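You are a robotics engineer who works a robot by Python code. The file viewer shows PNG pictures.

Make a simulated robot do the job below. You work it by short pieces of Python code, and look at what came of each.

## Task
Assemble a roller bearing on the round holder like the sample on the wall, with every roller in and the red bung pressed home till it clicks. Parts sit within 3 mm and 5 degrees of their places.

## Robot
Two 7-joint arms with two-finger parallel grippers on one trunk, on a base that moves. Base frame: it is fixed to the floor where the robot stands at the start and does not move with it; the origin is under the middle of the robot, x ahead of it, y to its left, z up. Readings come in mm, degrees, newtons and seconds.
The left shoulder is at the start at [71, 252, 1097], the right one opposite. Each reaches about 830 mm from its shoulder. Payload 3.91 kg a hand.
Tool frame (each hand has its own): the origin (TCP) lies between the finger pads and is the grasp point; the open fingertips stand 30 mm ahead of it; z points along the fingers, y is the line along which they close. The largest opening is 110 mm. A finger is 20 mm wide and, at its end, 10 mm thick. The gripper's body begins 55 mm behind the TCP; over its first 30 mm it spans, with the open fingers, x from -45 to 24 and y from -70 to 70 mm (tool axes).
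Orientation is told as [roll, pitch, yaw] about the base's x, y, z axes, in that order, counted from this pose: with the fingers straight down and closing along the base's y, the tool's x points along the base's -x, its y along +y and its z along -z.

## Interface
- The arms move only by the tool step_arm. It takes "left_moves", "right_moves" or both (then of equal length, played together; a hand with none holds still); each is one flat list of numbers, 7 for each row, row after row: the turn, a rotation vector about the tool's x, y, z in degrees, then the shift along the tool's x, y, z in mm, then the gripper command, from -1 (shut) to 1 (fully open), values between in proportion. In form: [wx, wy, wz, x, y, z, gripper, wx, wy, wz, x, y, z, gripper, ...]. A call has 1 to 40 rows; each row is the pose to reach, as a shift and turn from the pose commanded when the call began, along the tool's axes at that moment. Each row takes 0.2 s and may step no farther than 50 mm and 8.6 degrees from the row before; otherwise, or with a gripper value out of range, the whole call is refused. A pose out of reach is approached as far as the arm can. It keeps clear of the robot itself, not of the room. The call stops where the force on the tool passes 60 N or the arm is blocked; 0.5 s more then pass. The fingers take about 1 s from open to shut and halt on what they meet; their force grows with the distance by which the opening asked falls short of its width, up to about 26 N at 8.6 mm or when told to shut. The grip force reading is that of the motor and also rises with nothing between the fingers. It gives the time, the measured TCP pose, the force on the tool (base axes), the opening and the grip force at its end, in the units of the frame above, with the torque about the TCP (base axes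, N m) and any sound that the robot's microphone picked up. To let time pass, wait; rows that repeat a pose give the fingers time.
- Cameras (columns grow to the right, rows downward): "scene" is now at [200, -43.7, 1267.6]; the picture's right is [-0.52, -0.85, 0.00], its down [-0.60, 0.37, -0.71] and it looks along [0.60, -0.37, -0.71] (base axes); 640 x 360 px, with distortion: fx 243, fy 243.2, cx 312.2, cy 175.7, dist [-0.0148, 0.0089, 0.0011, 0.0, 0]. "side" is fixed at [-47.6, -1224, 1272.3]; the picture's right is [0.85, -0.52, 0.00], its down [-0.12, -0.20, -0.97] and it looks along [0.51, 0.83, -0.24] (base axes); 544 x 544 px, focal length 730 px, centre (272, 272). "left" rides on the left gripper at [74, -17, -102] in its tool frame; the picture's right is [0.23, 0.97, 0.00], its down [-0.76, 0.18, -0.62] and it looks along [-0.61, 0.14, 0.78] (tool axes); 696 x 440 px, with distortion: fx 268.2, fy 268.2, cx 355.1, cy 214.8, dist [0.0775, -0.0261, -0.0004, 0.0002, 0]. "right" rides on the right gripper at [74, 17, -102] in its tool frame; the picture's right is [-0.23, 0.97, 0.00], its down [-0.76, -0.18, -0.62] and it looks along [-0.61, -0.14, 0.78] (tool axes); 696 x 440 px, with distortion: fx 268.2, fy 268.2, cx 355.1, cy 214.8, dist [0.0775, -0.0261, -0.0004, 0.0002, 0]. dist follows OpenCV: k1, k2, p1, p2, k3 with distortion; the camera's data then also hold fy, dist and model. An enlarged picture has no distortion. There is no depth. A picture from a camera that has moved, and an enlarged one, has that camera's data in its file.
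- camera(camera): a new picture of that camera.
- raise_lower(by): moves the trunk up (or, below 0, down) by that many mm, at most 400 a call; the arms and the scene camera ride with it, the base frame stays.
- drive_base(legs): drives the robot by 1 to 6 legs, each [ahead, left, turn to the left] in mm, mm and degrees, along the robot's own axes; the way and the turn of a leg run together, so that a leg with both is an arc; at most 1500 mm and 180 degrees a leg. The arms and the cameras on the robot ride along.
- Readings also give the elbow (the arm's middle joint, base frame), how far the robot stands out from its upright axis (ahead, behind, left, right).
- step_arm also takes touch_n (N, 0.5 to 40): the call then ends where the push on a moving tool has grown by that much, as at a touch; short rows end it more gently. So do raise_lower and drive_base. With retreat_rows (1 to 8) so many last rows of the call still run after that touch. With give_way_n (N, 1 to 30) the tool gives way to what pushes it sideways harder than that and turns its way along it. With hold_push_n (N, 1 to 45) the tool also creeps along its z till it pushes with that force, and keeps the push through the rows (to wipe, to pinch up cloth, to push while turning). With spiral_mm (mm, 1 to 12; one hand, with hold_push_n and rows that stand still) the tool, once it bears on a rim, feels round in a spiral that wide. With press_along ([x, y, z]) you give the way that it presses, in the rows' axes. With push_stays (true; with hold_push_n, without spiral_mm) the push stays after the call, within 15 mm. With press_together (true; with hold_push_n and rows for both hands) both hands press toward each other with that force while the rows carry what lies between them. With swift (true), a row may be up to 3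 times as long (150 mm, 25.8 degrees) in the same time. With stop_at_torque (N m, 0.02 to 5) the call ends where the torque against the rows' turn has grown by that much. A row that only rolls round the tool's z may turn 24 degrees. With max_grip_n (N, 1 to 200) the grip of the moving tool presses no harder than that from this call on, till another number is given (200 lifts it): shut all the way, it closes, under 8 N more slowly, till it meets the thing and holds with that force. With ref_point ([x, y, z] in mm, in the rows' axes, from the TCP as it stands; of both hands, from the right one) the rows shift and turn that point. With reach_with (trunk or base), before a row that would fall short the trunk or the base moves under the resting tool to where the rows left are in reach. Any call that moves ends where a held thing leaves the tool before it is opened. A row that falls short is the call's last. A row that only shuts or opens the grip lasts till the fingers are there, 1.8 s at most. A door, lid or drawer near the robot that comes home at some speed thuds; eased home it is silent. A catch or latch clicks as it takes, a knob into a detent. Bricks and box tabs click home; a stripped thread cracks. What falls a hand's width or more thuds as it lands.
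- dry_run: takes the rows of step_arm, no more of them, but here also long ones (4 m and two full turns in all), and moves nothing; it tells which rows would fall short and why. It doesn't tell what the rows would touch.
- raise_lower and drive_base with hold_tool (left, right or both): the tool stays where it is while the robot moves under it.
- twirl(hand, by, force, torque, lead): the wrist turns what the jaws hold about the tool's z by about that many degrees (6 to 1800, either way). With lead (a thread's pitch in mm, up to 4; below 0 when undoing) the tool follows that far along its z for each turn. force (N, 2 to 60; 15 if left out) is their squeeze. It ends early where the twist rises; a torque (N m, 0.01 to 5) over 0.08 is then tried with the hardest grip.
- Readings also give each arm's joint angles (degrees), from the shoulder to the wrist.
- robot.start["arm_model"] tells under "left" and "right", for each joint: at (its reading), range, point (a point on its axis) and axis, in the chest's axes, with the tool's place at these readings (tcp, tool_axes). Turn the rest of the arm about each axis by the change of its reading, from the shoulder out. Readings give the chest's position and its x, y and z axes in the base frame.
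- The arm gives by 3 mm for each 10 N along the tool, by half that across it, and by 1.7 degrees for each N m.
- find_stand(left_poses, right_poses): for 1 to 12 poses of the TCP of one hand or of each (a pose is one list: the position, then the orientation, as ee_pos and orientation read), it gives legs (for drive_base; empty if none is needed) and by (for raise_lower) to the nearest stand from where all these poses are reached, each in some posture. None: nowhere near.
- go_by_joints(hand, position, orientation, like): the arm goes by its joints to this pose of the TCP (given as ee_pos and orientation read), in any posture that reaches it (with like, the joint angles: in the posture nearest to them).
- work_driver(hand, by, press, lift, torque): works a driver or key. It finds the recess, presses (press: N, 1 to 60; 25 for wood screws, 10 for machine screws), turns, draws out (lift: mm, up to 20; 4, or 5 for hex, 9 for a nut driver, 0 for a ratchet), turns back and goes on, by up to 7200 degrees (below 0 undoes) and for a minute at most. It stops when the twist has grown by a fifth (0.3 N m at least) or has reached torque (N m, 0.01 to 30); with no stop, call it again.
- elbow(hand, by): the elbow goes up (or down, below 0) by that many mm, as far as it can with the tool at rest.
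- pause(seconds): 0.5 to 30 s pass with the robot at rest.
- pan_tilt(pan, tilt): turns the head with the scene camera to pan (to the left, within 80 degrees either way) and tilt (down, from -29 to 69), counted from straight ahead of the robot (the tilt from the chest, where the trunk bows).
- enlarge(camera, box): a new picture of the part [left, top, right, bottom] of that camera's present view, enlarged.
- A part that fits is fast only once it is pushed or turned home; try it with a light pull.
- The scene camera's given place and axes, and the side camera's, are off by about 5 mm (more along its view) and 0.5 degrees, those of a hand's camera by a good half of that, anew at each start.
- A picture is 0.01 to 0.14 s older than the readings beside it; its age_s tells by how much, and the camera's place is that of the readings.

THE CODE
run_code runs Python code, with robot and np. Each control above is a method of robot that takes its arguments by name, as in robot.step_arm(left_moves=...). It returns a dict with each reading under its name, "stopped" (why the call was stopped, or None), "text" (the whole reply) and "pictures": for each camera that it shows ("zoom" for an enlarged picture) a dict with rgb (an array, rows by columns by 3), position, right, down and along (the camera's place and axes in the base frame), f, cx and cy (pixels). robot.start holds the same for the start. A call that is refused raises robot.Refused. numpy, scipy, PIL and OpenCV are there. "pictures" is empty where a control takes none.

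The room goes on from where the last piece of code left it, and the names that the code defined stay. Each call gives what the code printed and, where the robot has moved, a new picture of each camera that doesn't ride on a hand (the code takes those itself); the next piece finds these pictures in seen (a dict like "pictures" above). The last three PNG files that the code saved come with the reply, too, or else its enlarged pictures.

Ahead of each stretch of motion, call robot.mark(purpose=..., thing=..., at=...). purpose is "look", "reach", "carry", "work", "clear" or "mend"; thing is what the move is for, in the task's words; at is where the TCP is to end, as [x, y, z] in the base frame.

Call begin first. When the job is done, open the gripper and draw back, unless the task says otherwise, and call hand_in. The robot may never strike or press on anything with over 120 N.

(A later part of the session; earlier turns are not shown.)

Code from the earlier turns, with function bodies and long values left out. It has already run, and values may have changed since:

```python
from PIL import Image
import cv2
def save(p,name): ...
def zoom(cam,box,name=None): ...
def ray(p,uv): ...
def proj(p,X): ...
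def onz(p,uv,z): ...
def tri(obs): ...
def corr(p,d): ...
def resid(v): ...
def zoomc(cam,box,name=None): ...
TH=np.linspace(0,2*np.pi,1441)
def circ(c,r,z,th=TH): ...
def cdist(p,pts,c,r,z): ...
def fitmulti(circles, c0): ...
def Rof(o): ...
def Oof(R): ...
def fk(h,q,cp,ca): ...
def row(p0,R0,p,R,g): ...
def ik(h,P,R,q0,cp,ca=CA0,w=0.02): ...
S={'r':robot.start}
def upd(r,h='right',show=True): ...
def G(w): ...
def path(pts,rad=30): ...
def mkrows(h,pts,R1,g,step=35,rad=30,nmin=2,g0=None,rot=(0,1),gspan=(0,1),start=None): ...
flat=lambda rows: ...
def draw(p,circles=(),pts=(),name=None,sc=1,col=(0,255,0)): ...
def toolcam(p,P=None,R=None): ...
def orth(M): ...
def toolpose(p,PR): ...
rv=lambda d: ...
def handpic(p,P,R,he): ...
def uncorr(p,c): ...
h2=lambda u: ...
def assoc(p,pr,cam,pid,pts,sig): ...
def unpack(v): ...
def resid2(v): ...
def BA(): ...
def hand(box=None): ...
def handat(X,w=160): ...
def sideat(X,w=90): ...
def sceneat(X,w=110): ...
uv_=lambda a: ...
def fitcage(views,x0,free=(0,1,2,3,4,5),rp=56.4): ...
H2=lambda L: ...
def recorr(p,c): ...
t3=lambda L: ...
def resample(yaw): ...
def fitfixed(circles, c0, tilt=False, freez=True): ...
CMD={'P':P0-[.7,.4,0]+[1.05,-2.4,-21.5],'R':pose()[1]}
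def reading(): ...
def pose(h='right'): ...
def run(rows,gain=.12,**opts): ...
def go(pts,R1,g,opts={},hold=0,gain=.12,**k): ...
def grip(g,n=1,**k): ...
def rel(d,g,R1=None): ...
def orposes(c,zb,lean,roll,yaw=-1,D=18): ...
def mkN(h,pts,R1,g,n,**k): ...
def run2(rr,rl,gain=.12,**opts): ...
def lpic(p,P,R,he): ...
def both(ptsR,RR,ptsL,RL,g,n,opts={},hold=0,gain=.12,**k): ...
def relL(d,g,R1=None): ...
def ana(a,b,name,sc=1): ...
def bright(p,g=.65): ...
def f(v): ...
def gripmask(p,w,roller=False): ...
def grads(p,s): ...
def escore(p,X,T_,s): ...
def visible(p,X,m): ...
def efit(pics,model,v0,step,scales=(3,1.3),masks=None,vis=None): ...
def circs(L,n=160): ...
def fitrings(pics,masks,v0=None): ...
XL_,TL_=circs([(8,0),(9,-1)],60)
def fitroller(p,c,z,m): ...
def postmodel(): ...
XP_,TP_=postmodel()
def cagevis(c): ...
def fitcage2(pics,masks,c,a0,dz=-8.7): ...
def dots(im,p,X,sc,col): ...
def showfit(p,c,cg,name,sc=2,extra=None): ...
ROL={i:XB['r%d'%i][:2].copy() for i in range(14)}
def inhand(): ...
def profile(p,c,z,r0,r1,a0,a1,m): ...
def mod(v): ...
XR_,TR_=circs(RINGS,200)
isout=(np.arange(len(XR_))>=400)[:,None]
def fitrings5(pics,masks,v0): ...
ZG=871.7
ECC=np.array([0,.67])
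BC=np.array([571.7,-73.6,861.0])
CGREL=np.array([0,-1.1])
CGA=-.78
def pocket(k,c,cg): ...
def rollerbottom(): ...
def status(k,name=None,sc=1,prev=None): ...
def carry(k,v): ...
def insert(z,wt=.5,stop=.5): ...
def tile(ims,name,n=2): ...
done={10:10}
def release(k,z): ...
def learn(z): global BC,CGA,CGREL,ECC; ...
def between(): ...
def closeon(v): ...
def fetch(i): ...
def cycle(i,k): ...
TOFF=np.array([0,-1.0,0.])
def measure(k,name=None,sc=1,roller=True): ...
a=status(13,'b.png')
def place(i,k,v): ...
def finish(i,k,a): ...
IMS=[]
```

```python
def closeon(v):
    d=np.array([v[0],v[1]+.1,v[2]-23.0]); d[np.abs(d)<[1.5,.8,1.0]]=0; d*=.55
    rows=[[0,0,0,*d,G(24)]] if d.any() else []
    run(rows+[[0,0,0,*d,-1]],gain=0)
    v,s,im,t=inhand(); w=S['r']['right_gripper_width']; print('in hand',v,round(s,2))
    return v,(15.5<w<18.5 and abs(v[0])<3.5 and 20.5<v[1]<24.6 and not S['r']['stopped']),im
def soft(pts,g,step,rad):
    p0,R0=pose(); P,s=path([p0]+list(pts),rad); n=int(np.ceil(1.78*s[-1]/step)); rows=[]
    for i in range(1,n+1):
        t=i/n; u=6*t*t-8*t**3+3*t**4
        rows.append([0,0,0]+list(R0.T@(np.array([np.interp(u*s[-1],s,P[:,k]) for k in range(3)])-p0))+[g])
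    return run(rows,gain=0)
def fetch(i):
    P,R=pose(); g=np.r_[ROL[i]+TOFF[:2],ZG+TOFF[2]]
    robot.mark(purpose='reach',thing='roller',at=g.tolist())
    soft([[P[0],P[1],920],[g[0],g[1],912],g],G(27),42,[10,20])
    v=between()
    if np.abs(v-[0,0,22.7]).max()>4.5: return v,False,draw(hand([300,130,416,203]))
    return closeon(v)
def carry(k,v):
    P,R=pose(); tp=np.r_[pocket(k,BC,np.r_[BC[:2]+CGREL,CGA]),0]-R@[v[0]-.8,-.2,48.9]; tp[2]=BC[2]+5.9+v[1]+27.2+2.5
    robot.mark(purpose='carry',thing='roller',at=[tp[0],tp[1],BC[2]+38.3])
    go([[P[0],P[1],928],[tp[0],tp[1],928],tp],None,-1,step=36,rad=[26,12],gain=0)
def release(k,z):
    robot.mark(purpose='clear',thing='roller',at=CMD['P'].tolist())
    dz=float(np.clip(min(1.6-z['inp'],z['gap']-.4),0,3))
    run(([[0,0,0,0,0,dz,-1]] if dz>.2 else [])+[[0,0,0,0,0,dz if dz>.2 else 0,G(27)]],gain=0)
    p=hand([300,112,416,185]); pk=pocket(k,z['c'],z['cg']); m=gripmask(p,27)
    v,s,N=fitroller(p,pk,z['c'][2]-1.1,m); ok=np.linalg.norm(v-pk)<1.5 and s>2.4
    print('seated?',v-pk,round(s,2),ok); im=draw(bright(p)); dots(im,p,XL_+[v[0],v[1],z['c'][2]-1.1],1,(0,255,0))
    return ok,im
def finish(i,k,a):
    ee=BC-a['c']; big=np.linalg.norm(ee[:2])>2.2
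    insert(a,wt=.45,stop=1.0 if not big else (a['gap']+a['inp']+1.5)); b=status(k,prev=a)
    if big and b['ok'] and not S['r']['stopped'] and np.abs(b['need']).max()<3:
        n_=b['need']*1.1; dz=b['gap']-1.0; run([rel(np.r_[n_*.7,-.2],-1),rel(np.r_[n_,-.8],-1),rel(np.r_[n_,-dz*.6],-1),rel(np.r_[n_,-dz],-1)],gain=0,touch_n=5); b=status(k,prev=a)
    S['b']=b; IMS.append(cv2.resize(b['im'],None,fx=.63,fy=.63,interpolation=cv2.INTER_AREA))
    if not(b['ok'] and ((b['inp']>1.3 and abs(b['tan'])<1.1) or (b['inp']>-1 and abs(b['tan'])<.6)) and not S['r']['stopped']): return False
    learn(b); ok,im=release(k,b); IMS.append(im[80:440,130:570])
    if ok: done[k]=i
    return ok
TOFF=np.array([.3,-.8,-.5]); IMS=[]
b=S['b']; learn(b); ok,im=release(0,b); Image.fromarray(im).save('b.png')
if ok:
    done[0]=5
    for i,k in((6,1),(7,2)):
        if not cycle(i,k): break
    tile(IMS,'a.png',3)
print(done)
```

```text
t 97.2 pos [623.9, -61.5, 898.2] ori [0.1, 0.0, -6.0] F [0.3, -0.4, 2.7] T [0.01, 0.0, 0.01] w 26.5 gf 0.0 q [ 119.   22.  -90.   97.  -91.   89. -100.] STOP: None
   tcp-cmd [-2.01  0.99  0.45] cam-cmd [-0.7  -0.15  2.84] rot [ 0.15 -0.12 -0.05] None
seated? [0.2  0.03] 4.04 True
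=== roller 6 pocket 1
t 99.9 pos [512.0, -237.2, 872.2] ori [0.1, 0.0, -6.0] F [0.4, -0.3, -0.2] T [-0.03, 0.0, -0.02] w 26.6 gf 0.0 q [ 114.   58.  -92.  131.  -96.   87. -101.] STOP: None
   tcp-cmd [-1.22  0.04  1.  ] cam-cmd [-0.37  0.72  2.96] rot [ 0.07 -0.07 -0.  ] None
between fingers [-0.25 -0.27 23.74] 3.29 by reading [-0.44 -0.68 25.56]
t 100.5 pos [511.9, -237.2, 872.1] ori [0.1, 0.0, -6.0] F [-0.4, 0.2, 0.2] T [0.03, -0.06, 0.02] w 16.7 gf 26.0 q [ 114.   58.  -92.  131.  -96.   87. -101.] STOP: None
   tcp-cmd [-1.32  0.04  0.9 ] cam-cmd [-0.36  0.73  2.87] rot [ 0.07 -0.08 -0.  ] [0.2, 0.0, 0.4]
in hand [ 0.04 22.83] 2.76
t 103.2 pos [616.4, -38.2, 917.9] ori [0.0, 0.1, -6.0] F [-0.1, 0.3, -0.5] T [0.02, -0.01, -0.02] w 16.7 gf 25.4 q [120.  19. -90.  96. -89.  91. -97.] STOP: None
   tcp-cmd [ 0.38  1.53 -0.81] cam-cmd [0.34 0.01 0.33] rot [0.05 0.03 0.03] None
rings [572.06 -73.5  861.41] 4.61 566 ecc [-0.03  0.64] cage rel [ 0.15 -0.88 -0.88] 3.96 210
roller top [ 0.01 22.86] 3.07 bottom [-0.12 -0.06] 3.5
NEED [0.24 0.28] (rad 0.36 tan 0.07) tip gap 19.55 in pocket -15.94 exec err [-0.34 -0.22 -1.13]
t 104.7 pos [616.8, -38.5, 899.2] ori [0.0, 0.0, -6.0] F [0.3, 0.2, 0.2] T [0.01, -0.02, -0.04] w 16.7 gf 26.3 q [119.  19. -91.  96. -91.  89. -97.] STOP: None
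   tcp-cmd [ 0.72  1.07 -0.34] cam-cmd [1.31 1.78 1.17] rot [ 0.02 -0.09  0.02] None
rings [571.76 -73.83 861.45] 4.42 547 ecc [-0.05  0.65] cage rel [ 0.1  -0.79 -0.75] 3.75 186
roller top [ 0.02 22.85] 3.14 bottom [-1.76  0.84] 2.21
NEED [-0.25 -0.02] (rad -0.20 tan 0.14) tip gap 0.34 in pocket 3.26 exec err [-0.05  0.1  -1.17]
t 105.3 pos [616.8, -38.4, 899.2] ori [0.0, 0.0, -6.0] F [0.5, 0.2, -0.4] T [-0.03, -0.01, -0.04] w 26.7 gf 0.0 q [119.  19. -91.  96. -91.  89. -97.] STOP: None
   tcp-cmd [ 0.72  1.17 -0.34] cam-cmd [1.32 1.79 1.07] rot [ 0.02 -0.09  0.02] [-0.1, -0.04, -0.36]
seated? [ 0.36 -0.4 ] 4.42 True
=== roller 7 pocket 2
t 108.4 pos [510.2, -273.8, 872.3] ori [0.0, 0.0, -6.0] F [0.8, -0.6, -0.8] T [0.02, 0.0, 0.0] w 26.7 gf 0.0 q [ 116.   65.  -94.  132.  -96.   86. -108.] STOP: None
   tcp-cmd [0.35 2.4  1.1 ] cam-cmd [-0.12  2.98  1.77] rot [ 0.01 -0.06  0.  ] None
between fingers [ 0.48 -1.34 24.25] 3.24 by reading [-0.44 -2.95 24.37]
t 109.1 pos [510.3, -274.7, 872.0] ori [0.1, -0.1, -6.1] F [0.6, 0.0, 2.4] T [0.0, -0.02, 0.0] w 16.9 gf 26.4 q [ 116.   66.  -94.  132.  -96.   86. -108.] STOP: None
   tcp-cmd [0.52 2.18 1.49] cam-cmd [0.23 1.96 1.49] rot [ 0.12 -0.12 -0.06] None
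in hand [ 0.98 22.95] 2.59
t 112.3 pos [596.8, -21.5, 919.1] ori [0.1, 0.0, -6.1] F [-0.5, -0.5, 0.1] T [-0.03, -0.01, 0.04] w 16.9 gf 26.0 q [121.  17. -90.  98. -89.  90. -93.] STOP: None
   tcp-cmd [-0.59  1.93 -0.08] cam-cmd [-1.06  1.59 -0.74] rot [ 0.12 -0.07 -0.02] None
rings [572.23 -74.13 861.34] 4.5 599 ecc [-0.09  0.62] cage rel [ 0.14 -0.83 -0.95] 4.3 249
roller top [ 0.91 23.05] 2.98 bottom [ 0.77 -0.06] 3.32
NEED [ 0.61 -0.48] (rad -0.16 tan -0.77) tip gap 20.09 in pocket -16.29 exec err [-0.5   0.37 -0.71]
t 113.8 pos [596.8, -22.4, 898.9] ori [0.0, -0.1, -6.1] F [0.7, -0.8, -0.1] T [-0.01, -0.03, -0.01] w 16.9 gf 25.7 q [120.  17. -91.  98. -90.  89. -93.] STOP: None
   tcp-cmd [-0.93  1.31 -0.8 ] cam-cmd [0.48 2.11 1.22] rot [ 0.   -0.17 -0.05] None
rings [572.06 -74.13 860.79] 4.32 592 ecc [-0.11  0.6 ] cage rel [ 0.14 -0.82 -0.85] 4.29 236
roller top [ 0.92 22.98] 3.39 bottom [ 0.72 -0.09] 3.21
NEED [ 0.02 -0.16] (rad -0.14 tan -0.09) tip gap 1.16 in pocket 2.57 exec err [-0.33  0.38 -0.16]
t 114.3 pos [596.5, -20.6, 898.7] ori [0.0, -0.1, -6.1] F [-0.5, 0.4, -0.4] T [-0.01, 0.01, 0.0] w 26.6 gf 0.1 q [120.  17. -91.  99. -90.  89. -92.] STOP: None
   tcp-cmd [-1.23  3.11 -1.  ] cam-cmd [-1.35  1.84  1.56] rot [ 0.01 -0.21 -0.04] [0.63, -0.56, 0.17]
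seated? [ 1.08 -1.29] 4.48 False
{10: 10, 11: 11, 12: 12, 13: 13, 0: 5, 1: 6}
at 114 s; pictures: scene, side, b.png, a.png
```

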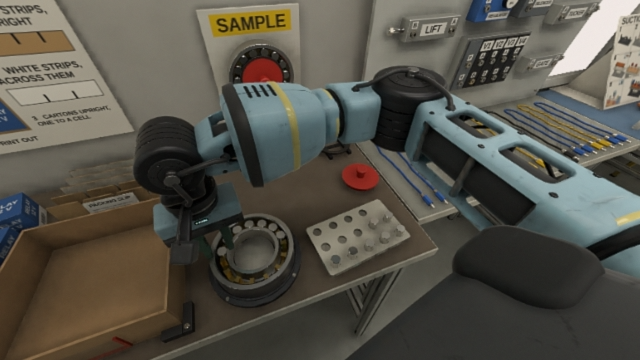

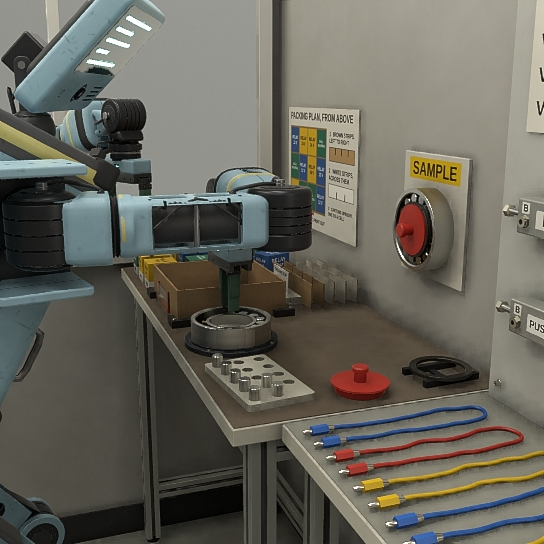

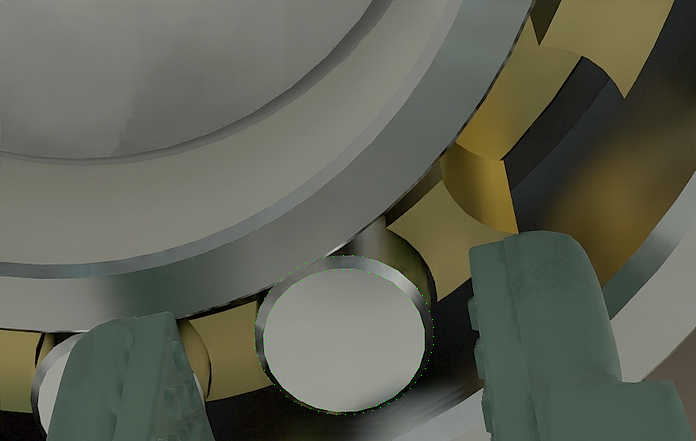

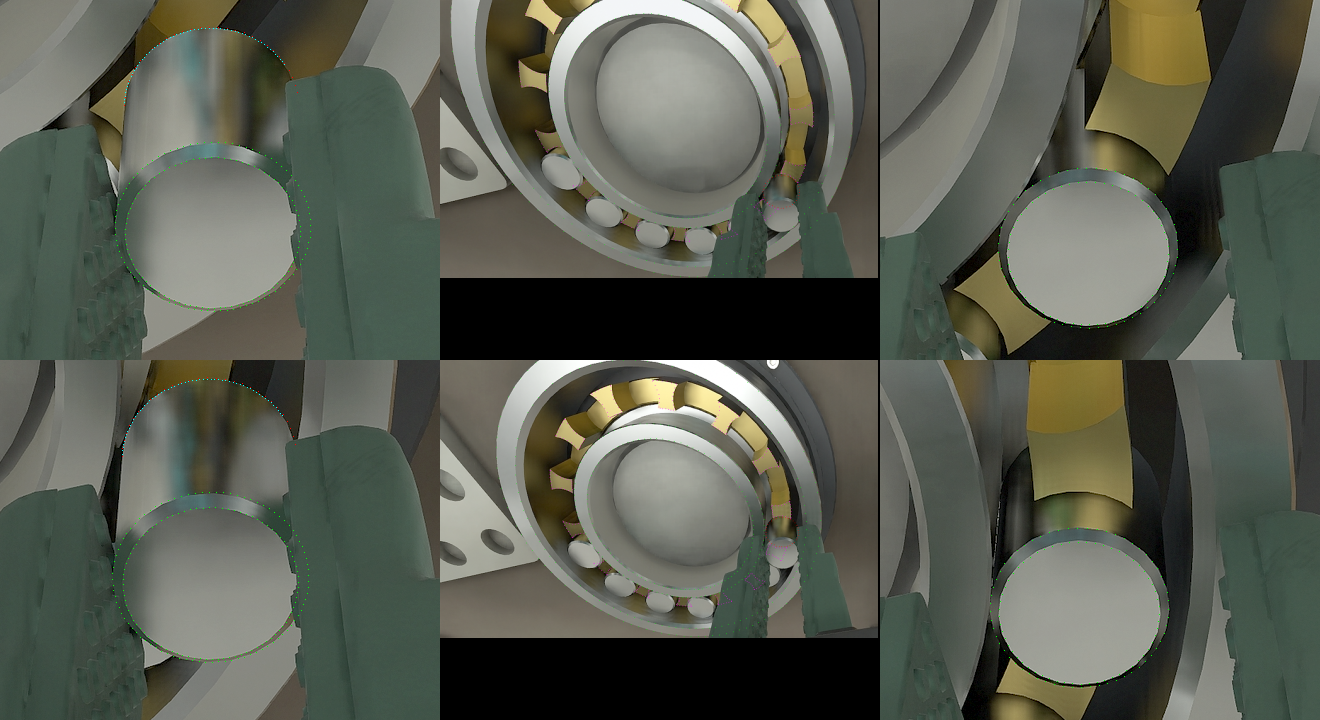

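```python
def seated(k):
    c,cg,s1,s2,_=measure(k,roller=False)
    p=hand([300,112,416,185]); pk=pocket(k,c,cg); m=gripmask(p,27)
    v,s,N=fitroller(p,pk,c[2]-1.1,m); ok=np.linalg.norm(v-pk)<1.2 and s>2.6
    print('seated?',v-pk,round(s,2),ok); im=draw(bright(p)); dots(im,p,XL_+[v[0],v[1],c[2]-1.1],1,(0,255,0))
    return ok,im
def release(k,z):
    robot.mark(purpose='clear',thing='roller',at=CMD['P'].tolist())
    dz=float(np.clip(min(1.6-z['inp'],z['gap']-.4),0,3))
    run(([[0,0,0,0,0,dz,-1]] if dz>.2 else [])+[[0,0,0,0,0,dz if dz>.2 else 0,G(27)]],gain=0)
    return seated(k)
IMS=[]; TOFF=np.array([.2,-1.3,-.6])
if seated(2)[0]:
    done[2]=7
    for i,k in((8,3),(9,4),(0,5)):
        if not cycle(i,k): break
    tile(IMS,'a.png',3)
print(done)
```

```text
rings [573.   -74.77 861.02] 4.32 619 ecc [-0.1   0.58] cage rel [ 0.15 -0.87 -0.96] 4.17 273
seated? [-0.12 -0.56] 4.52 True
=== roller 8 pocket 3
t 117.6 pos [506.6, -312.9, 872.0] ori [0.0, 0.0, -6.1] F [-0.4, 0.4, 0.4] T [0.0, 0.01, 0.01] w 26.6 gf 0.0 q [ 114.   72.  -92.  131.  -96.   86. -115.] STOP: None
   tcp-cmd [1.25 0.94 0.9 ] cam-cmd [1.58 1.21 1.97] rot [ 0.04 -0.07 -0.05] None
between fingers [ 1.15 -0.   23.36] 3.06 by reading [ 1.44 -1.37 24.57]
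t 118.2 pos [506.5, -312.9, 872.0] ori [0.0, -0.1, -6.1] F [0.2, -0.5, -0.1] T [0.0, 0.03, 0.02] w 16.6 gf 26.3 q [ 114.   72.  -92.  131.  -96.   86. -115.] STOP: None
   tcp-cmd [1.15 0.94 0.9 ] cam-cmd [1.58 1.21 1.95] rot [ 0.03 -0.13 -0.04] [0.32, -0.1, -0.14]
in hand [ 1.52 22.37] 2.37
t 121.5 pos [573.4, -16.5, 919.6] ori [0.0, -0.1, -6.1] F [-0.4, -0.1, -0.6] T [-0.01, 0.0, 0.01] w 16.6 gf 26.0 q [119.  17. -88. 103. -90.  92. -88.] STOP: None
   tcp-cmd [-0.16  1.03  0.96] cam-cmd [-1.64 -1.01  0.7 ] rot [ 0.02 -0.12 -0.03] None
rings [572.78 -73.15 860.22] 4.07 576 ecc [-0.02  0.54] cage rel [ 0.1  -0.89 -0.86] 3.93 222
roller top [ 1.45 22.48] 3.0 bottom [ 1.33 -0.02] 2.82
NEED [0.82 0.69] (rad 0.70 tan -0.81) tip gap 20.67 in pocket -17.43 exec err [-0.95 -0.72  0.45]
t 122.9 pos [573.9, -15.8, 900.6] ori [0.0, -0.2, -6.1] F [1.5, 1.0, -0.4] T [0.0, -0.01, 0.01] w 16.6 gf 26.0 q [118.  17. -90. 103. -92.  90. -88.] STOP: None
   tcp-cmd [0.04 1.44 1.38] cam-cmd [-0.5   1.2   0.79] rot [ 0.03 -0.25 -0.03] None
rings [572.57 -73.92 860.3 ] 3.97 541 ecc [0.05 0.47] cage rel [ 0.1  -0.92 -0.93] 3.82 226
roller top [ 1.49 22.42] 3.18 bottom [1.35 0.06] 2.62
NEED [ 0.38 -0.38] (rad -0.38 tan -0.39) tip gap 1.18 in pocket 1.99 exec err [-0.74  0.06  0.38]
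t 123.6 pos [572.9, -16.0, 899.9] ori [0.0, -0.1, -6.1] F [0.6, -0.7, 1.1] T [-0.03, 0.04, 0.03] w 26.8 gf 0.0 q [118.  17. -90. 103. -92.  90. -88.] STOP: None
   tcp-cmd [-0.96  1.24  0.68] cam-cmd [-0.59 -0.73  1.26] rot [ 0.04 -0.16 -0.07] [-0.11, -0.43, 0.33]
rings [573.52 -73.79 861.19] 3.89 587 ecc [0.06 0.46] cage rel [-0.1  -0.98 -0.72] 3.62 269
seated? [ 0.12 -0.9 ] 4.61 True
=== roller 9 pocket 4
t 127.2 pos [502.4, -348.3, 873.7] ori [0.0, -0.2, -6.2] F [0.0, -0.4, 1.1] T [-0.04, -0.01, -0.01] w 26.8 gf 0.1 q [ 111.   78.  -89.  130.  -96.   86. -122.] STOP: None
   tcp-cmd [1.35 2.73 2.6 ] cam-cmd [0.89 2.32 1.74] rot [-0.03 -0.26 -0.09] None
between fingers [ 0.21 -1.08 24.2 ] 3.17 by reading [ 0.64 -2.4  24.34]
t 128.0 pos [500.9, -348.8, 871.6] ori [0.1, -0.2, -6.1] F [0.5, 1.1, 1.5] T [0.04, -0.04, 0.02] w 16.5 gf 26.0 q [ 111.   78.  -89.  130.  -96.   85. -122.] STOP: None
   tcp-cmd [-0.1   2.76  1.16] cam-cmd [0.04 2.12 2.11] rot [ 0.09 -0.3  -0.04] None
in hand [ 0.82 22.92] 2.48
t 131.7 pos [549.0, -21.7, 919.7] ori [0.0, -0.2, -6.2] F [-1.1, -0.1, -0.7] T [0.03, -0.01, 0.01] w 16.5 gf 26.0 q [119.  18. -89. 109. -90.  91. -84.] STOP: None
   tcp-cmd [0.75 1.07 0.62] cam-cmd [0.22 0.6  1.58] rot [ 0.05 -0.22 -0.09] None
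rings [571.22 -72.55 860.11] 3.81 490 ecc [-0.02  0.67] cage rel [-0.02 -0.9  -0.67] 3.64 207
roller top [ 0.84 22.88] 3.28 bottom [ 0.8 -0.3] 2.66
NEED [-1.06  1.34] (rad 1.66 tan 0.39) tip gap 21.23 in pocket -17.59 exec err [ 0.83 -1.34  0.46]
t 133.2 pos [548.5, -22.7, 898.6] ori [0.0, -0.1, -6.2] F [-0.9, -1.0, 0.9] T [0.0, 0.05, 0.02] w 16.5 gf 26.5 q [117.  18. -90. 109. -92.  90. -84.] STOP: None
   tcp-cmd [ 0.85 -0.53 -0.51] cam-cmd [1.26 0.02 0.33] rot [ 0.   -0.19 -0.09] None
rings [571.35 -73.39 860.88] 3.77 452 ecc [-0.   0.7] cage rel [-0.15 -0.67 -0.6 ] 3.51 168
roller top [ 0.8  22.95] 3.21 bottom [ 0.47 -0.38] 1.95
NEED [-0.42 -0.12] (rad 0.07 tan 0.43) tip gap 0.48 in pocket 3.22 exec err [ 0.7  -0.5  -0.31]
t 133.8 pos [548.0, -19.4, 899.0] ori [0.1, -0.1, -6.1] F [-0.2, 0.5, 2.6] T [0.07, 0.02, -0.02] w 27.0 gf 0.0 q [117.  18. -90. 109. -92.  90. -84.] STOP: None
   tcp-cmd [ 0.35  2.77 -0.11] cam-cmd [1.37 0.54 0.28] rot [ 0.09 -0.18 -0.03] [-0.24, -0.09, 2.14]
rings [571.15 -73.7  861.38] 3.66 489 ecc [-0.05  0.44] cage rel [-0.05 -0.94 -0.75] 3.25 233
seated? [ 0.2  -0.83] 4.06 True
=== roller 0 pocket 5
t 136.2 pos [479.3, -194.2, 871.8] ori [0.0, -0.1, -6.1] F [0.5, -0.4, 0.2] T [0.01, -0.01, 0.02] w 26.7 gf 0.1 q [114.  52. -93. 137. -98.  88. -89.] STOP: None
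   tcp-cmd [-0.18  1.94  0.7 ] cam-cmd [-0.82  2.29  1.58] rot [ 0.03 -0.15 -0.05] None
between fingers [-0.4   0.06 23.9 ] 3.41 by reading [-1.05 -2.19 24.18]
t 136.7 pos [479.1, -194.0, 871.6] ori [0.0, -0.1, -6.2] F [-0.2, 0.6, -0.1] T [-0.01, -0.01, -0.01] w 16.6 gf 26.1 q [114.  52. -93. 137. -98.  88. -89.] STOP: None
   tcp-cmd [-0.38  2.14  0.5 ] cam-cmd [-0.67  1.11  1.68] rot [-0.02 -0.14 -0.13] [-0.01, -0.04, -0.2]
in hand [ 1.05 22.63] 2.59
t 139.2 pos [528.7, -37.7, 920.1] ori [0.0, -0.1, -6.1] F [0.1, 0.2, 0.3] T [0.0, 0.0, 0.03] w 16.6 gf 25.8 q [120.  21. -89. 114. -89.  91. -81.] STOP: None
   tcp-cmd [0.6  0.8  1.21] cam-cmd [0.53 2.12 1.54] rot [-0.04 -0.17  0.03] None
rings [571.01 -73.07 860.82] 3.72 407 ecc [-0.1   0.63] cage rel [-0.04 -0.76 -0.58] 3.55 131
roller top [ 0.91 22.89] 2.89 bottom [0.81 0.1 ] 2.58
NEED [-0.99  0.53] (rad 1.10 tan 0.21) tip gap 20.31 in pocket -16.68 exec err [ 0.83 -0.66 -0.17]
t 140.6 pos [527.9, -37.4, 899.6] ori [0.0, -0.1, -6.1] F [-0.6, -0.7, -1.0] T [0.01, -0.01, 0.01] w 16.6 gf 26.0 q [118.  21. -91. 115. -92.  90. -81.] STOP: None
   tcp-cmd [0.33 0.93 0.12] cam-cmd [ 0.24 -0.02  1.45] rot [-0.03 -0.17 -0.04] None
rings [571.41 -73.09 860.25] 3.62 309 ecc [0.06 0.49] cage rel [-0.12 -0.7  -0.51] 3.62 116
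roller top [ 0.84 23.01] 3.01 bottom [-4.26 -0.56] 2.25
NEED [-0.11  0.31] (rad 0.28 tan -0.17) tip gap 1.48 in pocket 2.28 exec err [ 0.43 -0.65  0.4 ]
t 141.3 pos [527.9, -37.3, 899.5] ori [0.0, -0.1, -6.1] F [0.7, -0.4, -0.3] T [0.01, 0.01, -0.02] w 26.6 gf 0.2 q [118.  21. -91. 115. -92.  90. -81.] STOP: None
   tcp-cmd [0.33 1.03 0.02] cam-cmd [0.22 0.09 1.43] rot [-0.03 -0.16 -0.04] [-0.09, 0.61, -0.25]
rings [571.46 -73.81 860.4 ] 3.45 336 ecc [0.17 0.45] cage rel [-0.07 -0.72 -0.71] 3.63 140
seated? [ 0.72 -0.61] 4.09 True
{10: 10, 11: 11, 12: 12, 13: 13, 0: 5, 1: 6, 2: 7, 3: 8, 4: 9, 5: 0}
at 141 s; pictures: scene, side, a.png
```

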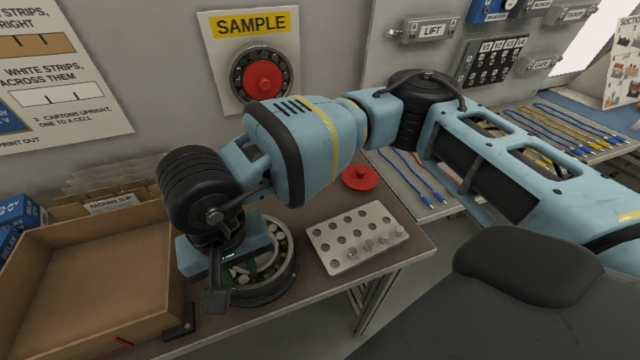

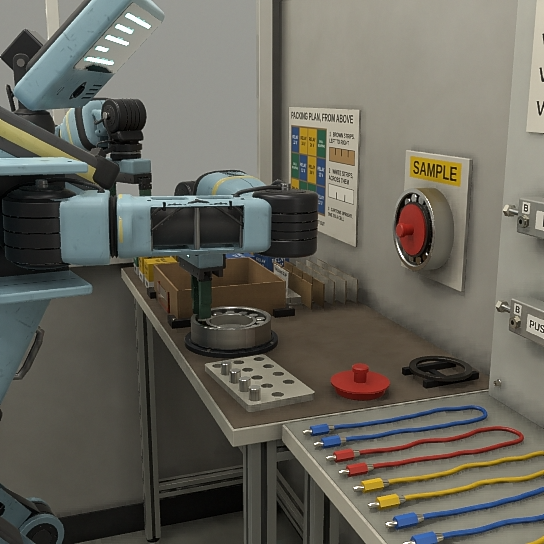

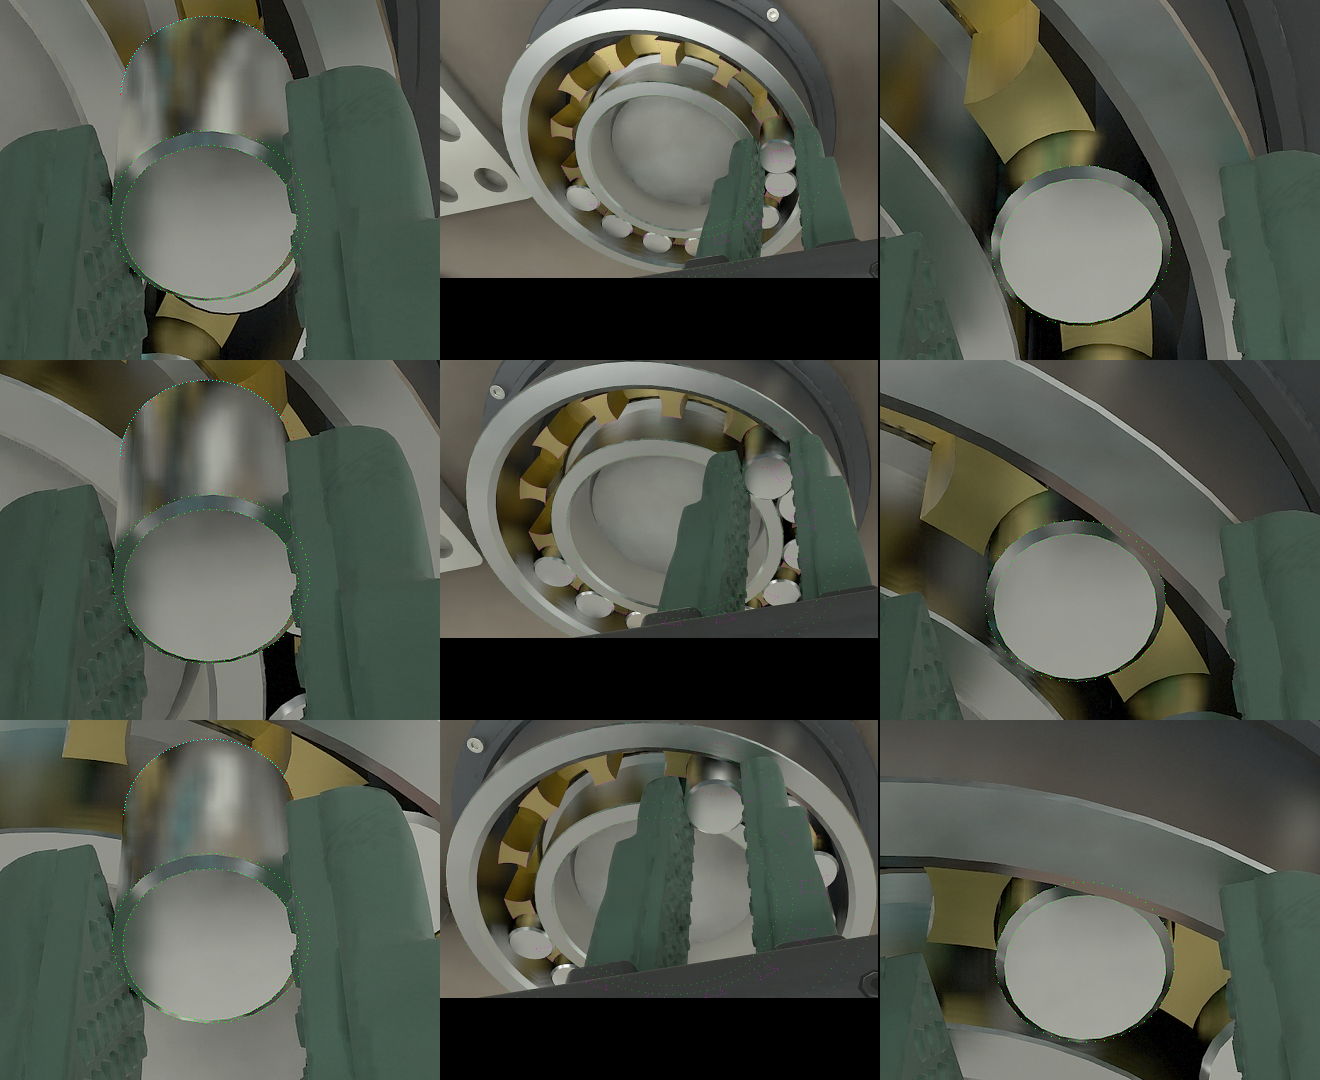

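```python
IMS=[]; TOFF=np.array([-.2,-1.5,-.7])
for i,k in((1,6),(2,7),(3,8),(4,9)):
    if not cycle(i,k): break
tile(IMS,'a.png',3)
print(done)
```

```text
=== roller 1 pocket 6
t 144.0 pos [476.8, -232.7, 870.0] ori [0.0, -0.1, -6.1] F [-0.5, -0.5, -0.4] T [0.0, -0.02, 0.0] w 26.6 gf 0.0 q [114.  60. -93. 138. -98.  87. -96.] STOP: None
   tcp-cmd [ 1.36  1.58 -1.  ] cam-cmd [1.33 1.61 0.09] rot [ 0.01 -0.15 -0.04] None
between fingers [ 0.74 -0.48 22.81] 3.16 by reading [ 1.16 -1.74 22.69]
t 144.5 pos [476.7, -232.7, 869.9] ori [-0.2, -0.1, -6.0] F [-0.8, -0.1, -0.1] T [-0.01, 0.02, 0.0] w 16.6 gf 26.3 q [114.  60. -93. 138. -98.  87. -96.] STOP: None
   tcp-cmd [ 1.26  1.58 -1.1 ] cam-cmd [1.33 1.48 0.02] rot [-0.09 -0.14  0.01] [-0.14, -0.3, 0.36]
in hand [ 1.22 21.79] 2.57
t 146.9 pos [518.2, -57.1, 918.0] ori [-0.1, -0.1, -6.1] F [0.5, 0.6, -0.1] T [0.02, 0.02, -0.04] w 16.6 gf 25.7 q [120.  25. -90. 119. -90.  90. -80.] STOP: None
   tcp-cmd [0.98 3.96 0.07] cam-cmd [ 2.21  3.47 -0.14] rot [-0.06 -0.13 -0.03] None
rings [570.33 -75.98 861.51] 3.79 268 ecc [0.44 0.47] cage rel [ 0.12 -0.97 -0.82] 3.41 180
roller top [ 1.21 21.84] 2.8 bottom [ 1.09 -0.07] 2.84
NEED [-1.36 -2.35] (rad 0.77 tan 2.60) tip gap 18.67 in pocket -16.08 exec err [ 1.38  2.44 -0.98]
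t 148.1 pos [516.6, -62.1, 902.2] ori [-0.1, -0.1, -6.0] F [0.6, 0.6, -1.0] T [-0.02, -0.02, 0.0] w 16.6 gf 25.6 q [118.  26. -91. 120. -92.  89. -80.] STOP: None
   tcp-cmd [-0.01 -0.04 -0.62] cam-cmd [0.11 1.13 1.85] rot [-0.05 -0.12  0.  ] None
rings [571.44 -73.32 860.62] 3.54 251 ecc [0.3  0.51] cage rel [ 0.14 -0.96 -0.83] 3.48 134
roller top [ 1.18 21.91] 2.91 bottom [1.19 0.61] 1.39
NEED [0.36 1.34] (rad -0.03 tan -1.39) tip gap 4.45 in pocket -1.79 exec err [ 0.27 -0.22 -0.08]
t 149.3 pos [517.4, -59.2, 899.6] ori [-0.2, -0.1, -6.0] F [0.4, -0.2, -0.4] T [0.0, 0.03, -0.03] w 16.6 gf 25.9 q [118.  25. -91. 119. -92.  89. -80.] STOP: None
   tcp-cmd [0.39 1.39 0.23] cam-cmd [0.61 1.03 1.7 ] rot [-0.14 -0.17  0.02] None
rings [571.63 -73.73 860.69] 3.5 237 ecc [0.37 0.53] cage rel [ 0.26 -0.98 -0.83] 3.51 131
roller top [ 1.18 21.9 ] 2.86 bottom [-4.4 -2.7] 2.17
NEED [ 0.16 -0.54] (rad -0.28 tan 0.48) tip gap 0.93 in pocket 1.72 exec err [ 0.08  0.19 -0.15]
t 149.9 pos [517.4, -59.2, 899.6] ori [-0.2, -0.1, -6.0] F [1.4, 0.5, 0.0] T [0.0, 0.0, 0.0] w 26.5 gf 0.1 q [118.  25. -91. 119. -92.  89. -80.] STOP: None
   tcp-cmd [0.39 1.39 0.23] cam-cmd [0.6  0.93 1.7 ] rot [-0.14 -0.16  0.02] [0.05, 0.08, -0.19]
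rings [571.73 -73.8  861.24] 3.3 229 ecc [-0.25  0.64] cage rel [-0.06 -0.86 -0.65] 3.13 99
seated? [ 0.71 -0.28] 3.77 True
=== roller 2 pocket 7
t 152.7 pos [470.1, -271.6, 870.2] ori [-0.2, -0.1, -6.0] F [-0.4, 0.5, -0.7] T [0.02, -0.02, 0.03] w 26.5 gf 0.1 q [ 115.   69.  -94.  139.  -98.   86. -103.] STOP: None
   tcp-cmd [-1.29  0.55 -0.8 ] cam-cmd [-0.25 -0.32  1.72] rot [-0.1  -0.14 -0.04] None
between fingers [ 0.06  1.37 23.03] 3.21 by reading [-0.21  0.34 24.32]
t 153.5 pos [471.2, -271.4, 873.3] ori [-0.2, -0.1, -6.0] F [-0.1, -0.6, 0.2] T [-0.03, 0.01, 0.03] w 16.7 gf 26.2 q [ 115.   68.  -94.  139.  -98.   86. -103.] STOP: None
   tcp-cmd [-0.28 -0.05  2.3 ] cam-cmd [-0.12 -0.26  1.71] rot [-0.09 -0.14 -0.  ] None
in hand [ 0.85 22.42] 2.01
t 156.2 pos [516.9, -86.6, 919.7] ori [-0.1, -0.1, -6.0] F [-0.3, 0.4, -1.1] T [-0.01, 0.01, 0.03] w 16.7 gf 26.0 q [121.  30. -90. 122. -89.  90. -82.] STOP: None
   tcp-cmd [-0.01 -0.48  1.1 ] cam-cmd [-0.51  0.28  1.89] rot [-0.05 -0.21 -0.01] None
rings [571.74 -72.72 859.66] 3.61 385 ecc [0.23 0.53] cage rel [ 0.19 -0.99 -0.71] 3.14 146
roller top [ 0.79 22.47] 2.56 bottom [0.55 0.89] 3.64
NEED [-0.2   0.12] (rad 0.17 tan -0.16) tip gap 21.19 in pocket -17.96 exec err [-0.05 -0.88  0.92]
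t 157.5 pos [518.1, -87.3, 901.3] ori [-0.1, -0.1, -6.0] F [-1.0, 0.3, -0.3] T [0.0, 0.01, 0.0] w 16.7 gf 25.8 q [119.  30. -92. 122. -92.  89. -82.] STOP: None
   tcp-cmd [ 1.42 -0.82  2.38] cam-cmd [ 0.85 -0.56  2.1 ] rot [-0.03 -0.16  0.05] None
rings [570.38 -71.92 859.16] 3.54 277 ecc [0.18 0.48] cage rel [ 0.29 -0.92 -0.81] 3.12 97
roller top [ 0.83 22.46] 2.48 bottom [-2.29  2.45] 2.42
NEED [-1.35  1.41] (rad 1.02 tan -1.66) tip gap 2.01 in pocket 1.20 exec err [ 1.31 -1.68  1.42]
{10: 10, 11: 11, 12: 12, 13: 13, 0: 5, 1: 6, 2: 7, 3: 8, 4: 9, 5: 0, 6: 1}
at 158 s; pictures: scene, side, a.png
```

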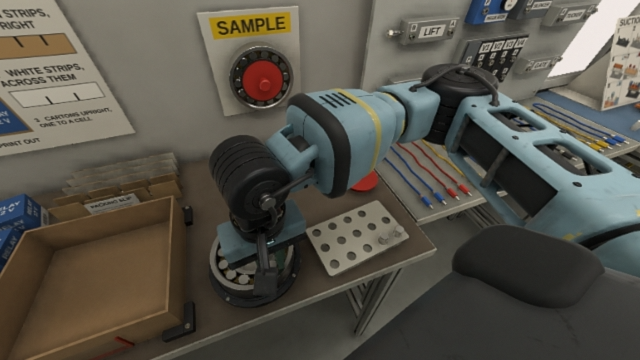

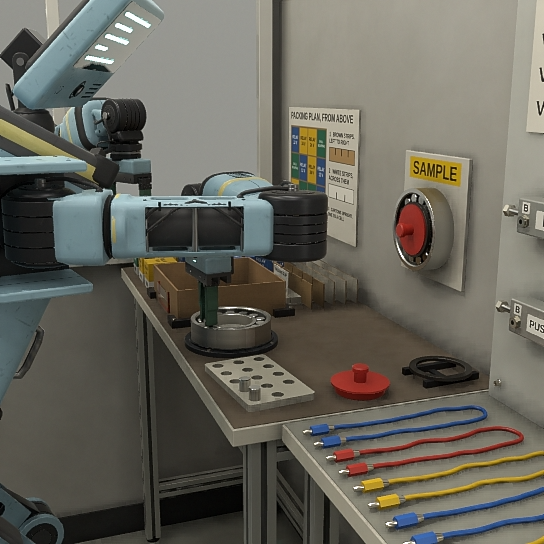

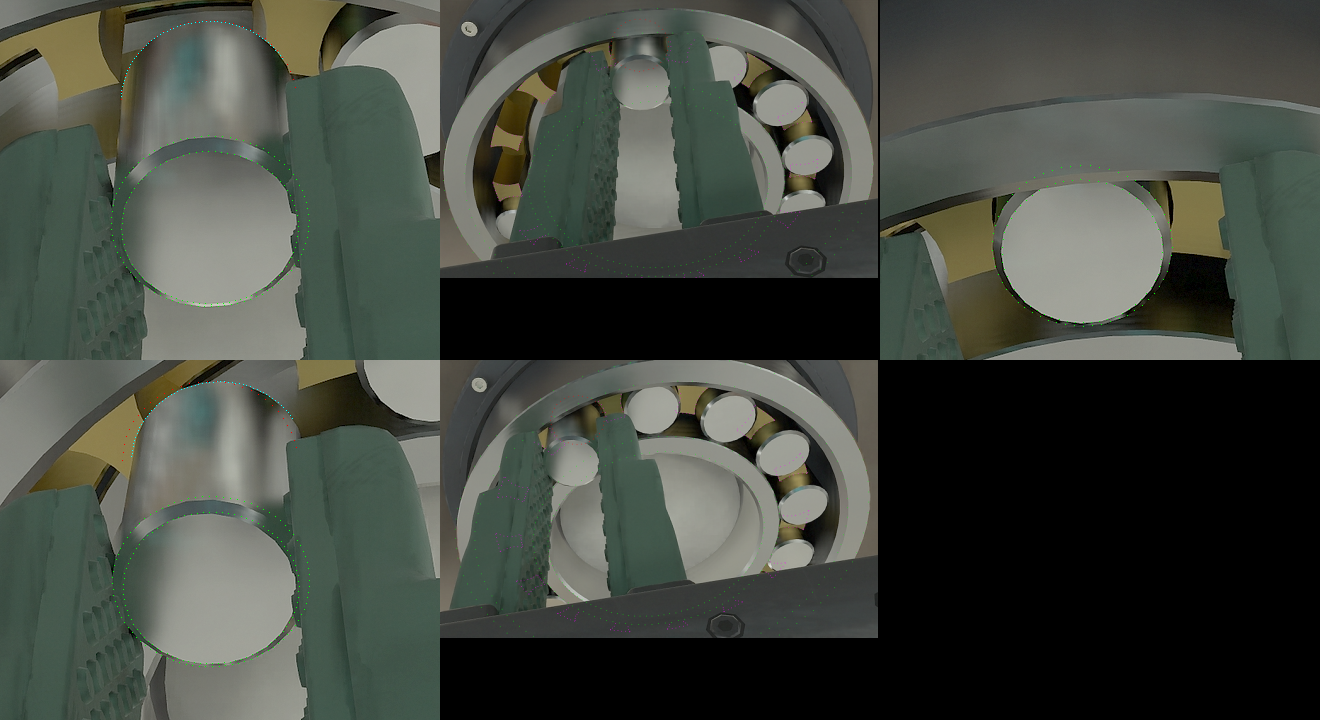

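```python
IMS=[]
run([rel([-.6,1.1,0],-1),rel([-.7,1.2,-.9],-1)],gain=0,touch_n=5); b=status(7,prev=S['a']); IMS.append(b['im'])
if b['ok'] and abs(b['tan'])<1.0 and b['inp']>1.3:
    ok,im=release(7,b); IMS.append(im)
    if ok: done[7]=2
tile(IMS,'b.png',2); IMS=[]
if 7 in done:
    for i,k in((3,8),(4,9)):
        if not cycle(i,k): break
    tile(IMS,'a.png',3)
print(done)
```

```text
t 158.1 pos [517.0, -86.4, 900.4] ori [-0.2, -0.1, -6.0] F [0.3, 0.3, -0.1] T [0.0, 0.04, 0.03] w 16.7 gf 26.3 q [119.  30. -92. 122. -92.  89. -82.] STOP: None
   tcp-cmd [ 1.02 -1.12  2.38] cam-cmd [ 1.15 -0.9   3.14] rot [-0.1  -0.17  0.03] None
rings [570.1  -72.05 859.69] 3.49 254 ecc [0.3  0.49] cage rel [ 0.26 -0.92 -0.9 ] 3.05 92
roller top [ 0.76 22.55] 2.44 bottom [-0.7   1.26] 1.46
NEED [-0.95  0.18] (rad 0.90 tan -0.38) tip gap 0.58 in pocket 2.72 exec err [ 1.59 -1.55  0.89]
t 158.7 pos [516.8, -86.4, 900.4] ori [-0.2, -0.1, -6.0] F [0.1, -0.6, 0.0] T [0.02, -0.01, -0.02] w 26.6 gf 0.0 q [119.  30. -92. 122. -92.  89. -82.] STOP: None
   tcp-cmd [ 0.82 -1.12  2.38] cam-cmd [ 0.97 -0.87  3.14] rot [-0.09 -0.18  0.04] [-0.27, 0.14, -0.12]
rings [570.71 -72.24 859.57] 3.38 318 ecc [0.23 0.63] cage rel [ 0.15 -1.07 -0.7 ] 3.0 120
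seated? [0.2  0.06] 4.01 True
=== roller 3 pocket 8
t 161.4 pos [467.1, -307.7, 870.3] ori [-0.2, -0.1, -6.0] F [0.4, -0.1, -0.1] T [-0.02, 0.0, 0.0] w 26.6 gf 0.0 q [ 113.   76.  -93.  139.  -98.   85. -111.] STOP: None
   tcp-cmd [-0.15  2.09 -0.7 ] cam-cmd [-0.04  0.99 -0.45] rot [-0.11 -0.16  0.03] None
between fingers [-0.51  0.09 22.77] 3.06 by reading [-0.14 -0.98 22.15]
t 162.0 pos [467.0, -307.8, 870.2] ori [-0.2, -0.1, -6.0] F [-0.8, 0.0, -0.6] T [0.02, -0.01, 0.0] w 16.7 gf 26.4 q [ 113.   76.  -93.  139.  -98.   85. -111.] STOP: None
   tcp-cmd [-0.25  1.99 -0.8 ] cam-cmd [-0.13  0.9  -0.55] rot [-0.11 -0.16  0.03] [-0.24, 0.0, -0.13]
in hand [-0.02 21.59] 2.44
t 164.8 pos [526.1, -107.3, 918.6] ori [-0.1, -0.1, -6.0] F [0.8, -0.1, -0.9] T [-0.01, 0.04, 0.0] w 16.7 gf 25.4 q [120.  34. -90. 122. -90.  90. -86.] STOP: None
   tcp-cmd [-0.81  1.23  0.83] cam-cmd [-0.23  2.33 -0.58] rot [-0.09 -0.21 -0.  ] None
rings [572.15 -74.44 862.13] 3.68 457 ecc [0.13 0.58] cage rel [ 0.13 -0.87 -0.8 ] 3.15 187
roller top [-0.05 21.65] 3.08 bottom [-0.18  0.01] 3.22
NEED [ 0.31 -0.79] (rad 0.24 tan 0.81) tip gap 17.89 in pocket -15.50 exec err [-0.46  0.84 -1.55]
t 166.3 pos [527.2, -106.7, 901.0] ori [-0.2, -0.1, -6.0] F [0.5, -0.2, -0.4] T [0.0, 0.0, -0.06] w 16.7 gf 25.9 q [119.  34. -92. 122. -92.  88. -86.] STOP: None
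   tcp-cmd [0.24 2.16 0.97] cam-cmd [1.46 1.66 2.06] rot [-0.15 -0.17 -0.  ] None
rings [571.27 -73.8  860.28] 3.61 386 ecc [0.26 0.74] cage rel [-0.01 -1.02 -0.85] 3.23 173
roller top [-0.07 21.68] 3.13 bottom [-0.23  0.05] 1.85
NEED [-0.65  0.17] (rad 0.41 tan -0.54) tip gap 2.00 in pocket 0.43 exec err [0.42 0.21 0.3 ]
t 166.9 pos [527.1, -107.1, 898.7] ori [-0.2, -0.1, -6.0] F [0.3, -0.4, 0.9] T [0.03, 0.01, -0.02] w 26.7 gf 0.1 q [119.  34. -92. 122. -92.  88. -86.] STOP: None
   tcp-cmd [ 0.14  1.76 -0.16] cam-cmd [0.95 2.09 0.81] rot [-0.12 -0.17 -0.01] None
rings [571.09 -73.78 861.12] 3.54 442 ecc [0.15 0.53] cage rel [ 0.08 -1.02 -0.77] 3.22 214
seated? [ 0.29 -0.21] 4.76 True
=== roller 4 pocket 9
t 169.8 pos [462.8, -347.4, 870.9] ori [-0.2, -0.1, -6.0] F [0.6, 0.1, 0.8] T [0.0, -0.01, 0.02] w 26.7 gf 0.0 q [ 112.   83.  -92.  138.  -98.   84. -119.] STOP: None
   tcp-cmd [-0.55  0.09 -0.1 ] cam-cmd [-0.26 -0.41  2.73] rot [-0.1  -0.15  0.02] None
between fingers [-0.08  0.9  23.86] 3.36 by reading [-0.22  0.43 25.33]
t 170.6 pos [462.2, -346.5, 871.0] ori [-0.2, -0.1, -6.0] F [-0.8, -0.1, 0.0] T [-0.01, 0.05, 0.0] w 16.6 gf 26.7 q [ 112.   83.  -92.  138.  -98.   84. -119.] STOP: None
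   tcp-cmd [-1.21  0.45  0.  ] cam-cmd [0.94 0.63 0.78] rot [-0.12 -0.18  0.03] None
in hand [ 0.9  22.64] 2.46
t 173.5 pos [545.4, -123.8, 920.0] ori [-0.2, -0.1, -6.0] F [0.5, -0.4, -0.5] T [-0.03, 0.0, 0.0] w 16.6 gf 26.0 q [120.  36. -90. 120. -89.  90. -91.] STOP: None
   tcp-cmd [-1.46  0.31  1.27] cam-cmd [0.23 0.73 1.45] rot [-0.11 -0.11 -0.04] None
rings [572.35 -73.11 860.78] 3.83 577 ecc [0.12 0.65] cage rel [ 0.03 -0.91 -0.69] 3.46 224
roller top [ 0.91 22.63] 3.03 bottom [0.77 0.02] 3.32
NEED [0.88 0.44] (rad -0.78 tan 0.60) tip gap 20.20 in pocket -16.82 exec err [-0.79 -0.55 -0.29]
t 175.0 pos [545.6, -123.2, 900.1] ori [-0.1, -0.3, -6.0] F [1.6, -0.2, 2.2] T [-0.08, -0.07, -0.03] w 16.6 gf 26.7 q [119.  36. -92. 120. -92.  88. -90.] STOP: None
   tcp-cmd [-1.71  0.78  0.73] cam-cmd [ 0.36 -0.02  1.16] rot [-0.12 -0.38 -0.04] None
rings [572.22 -73.37 861.11] 3.68 522 ecc [0.24 0.87] cage rel [ 0.01 -1.01 -0.68] 3.19 208
roller top [ 0.86 22.7 ] 3.33 bottom [-0.31  0.53] 2.7
NEED [0.33 0.02] (rad -0.16 tan 0.28) tip gap 0.51 in pocket 2.94 exec err [-0.65 -0.29 -0.62]
t 175.8 pos [546.6, -122.4, 898.2] ori [0.1, 0.1, -6.0] F [0.8, 0.5, 2.5] T [-0.04, -0.01, -0.01] w 26.5 gf 0.0 q [119.  36. -92. 119. -91.  88. -91.] STOP: None
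   tcp-cmd [-0.71  1.58 -1.17] cam-cmd [-0.25  1.5   0.3 ] rot [ 0.11 -0.01  0.05] [0.6, -0.24, 2.04]
rings [572.83 -74.44 861.89] 3.83 561 ecc [0.18 0.64] cage rel [ 0.1  -0.85 -0.7 ] 3.15 259
seated? [0.04 0.07] 4.7 True
{10: 10, 11: 11, 12: 12, 13: 13, 0: 5, 1: 6, 2: 7, 3: 8, 4: 9, 5: 0, 6: 1, 7: 2, 8: 3, 9: 4}
at 176 s; pictures: scene, side, b.png, a.png
```

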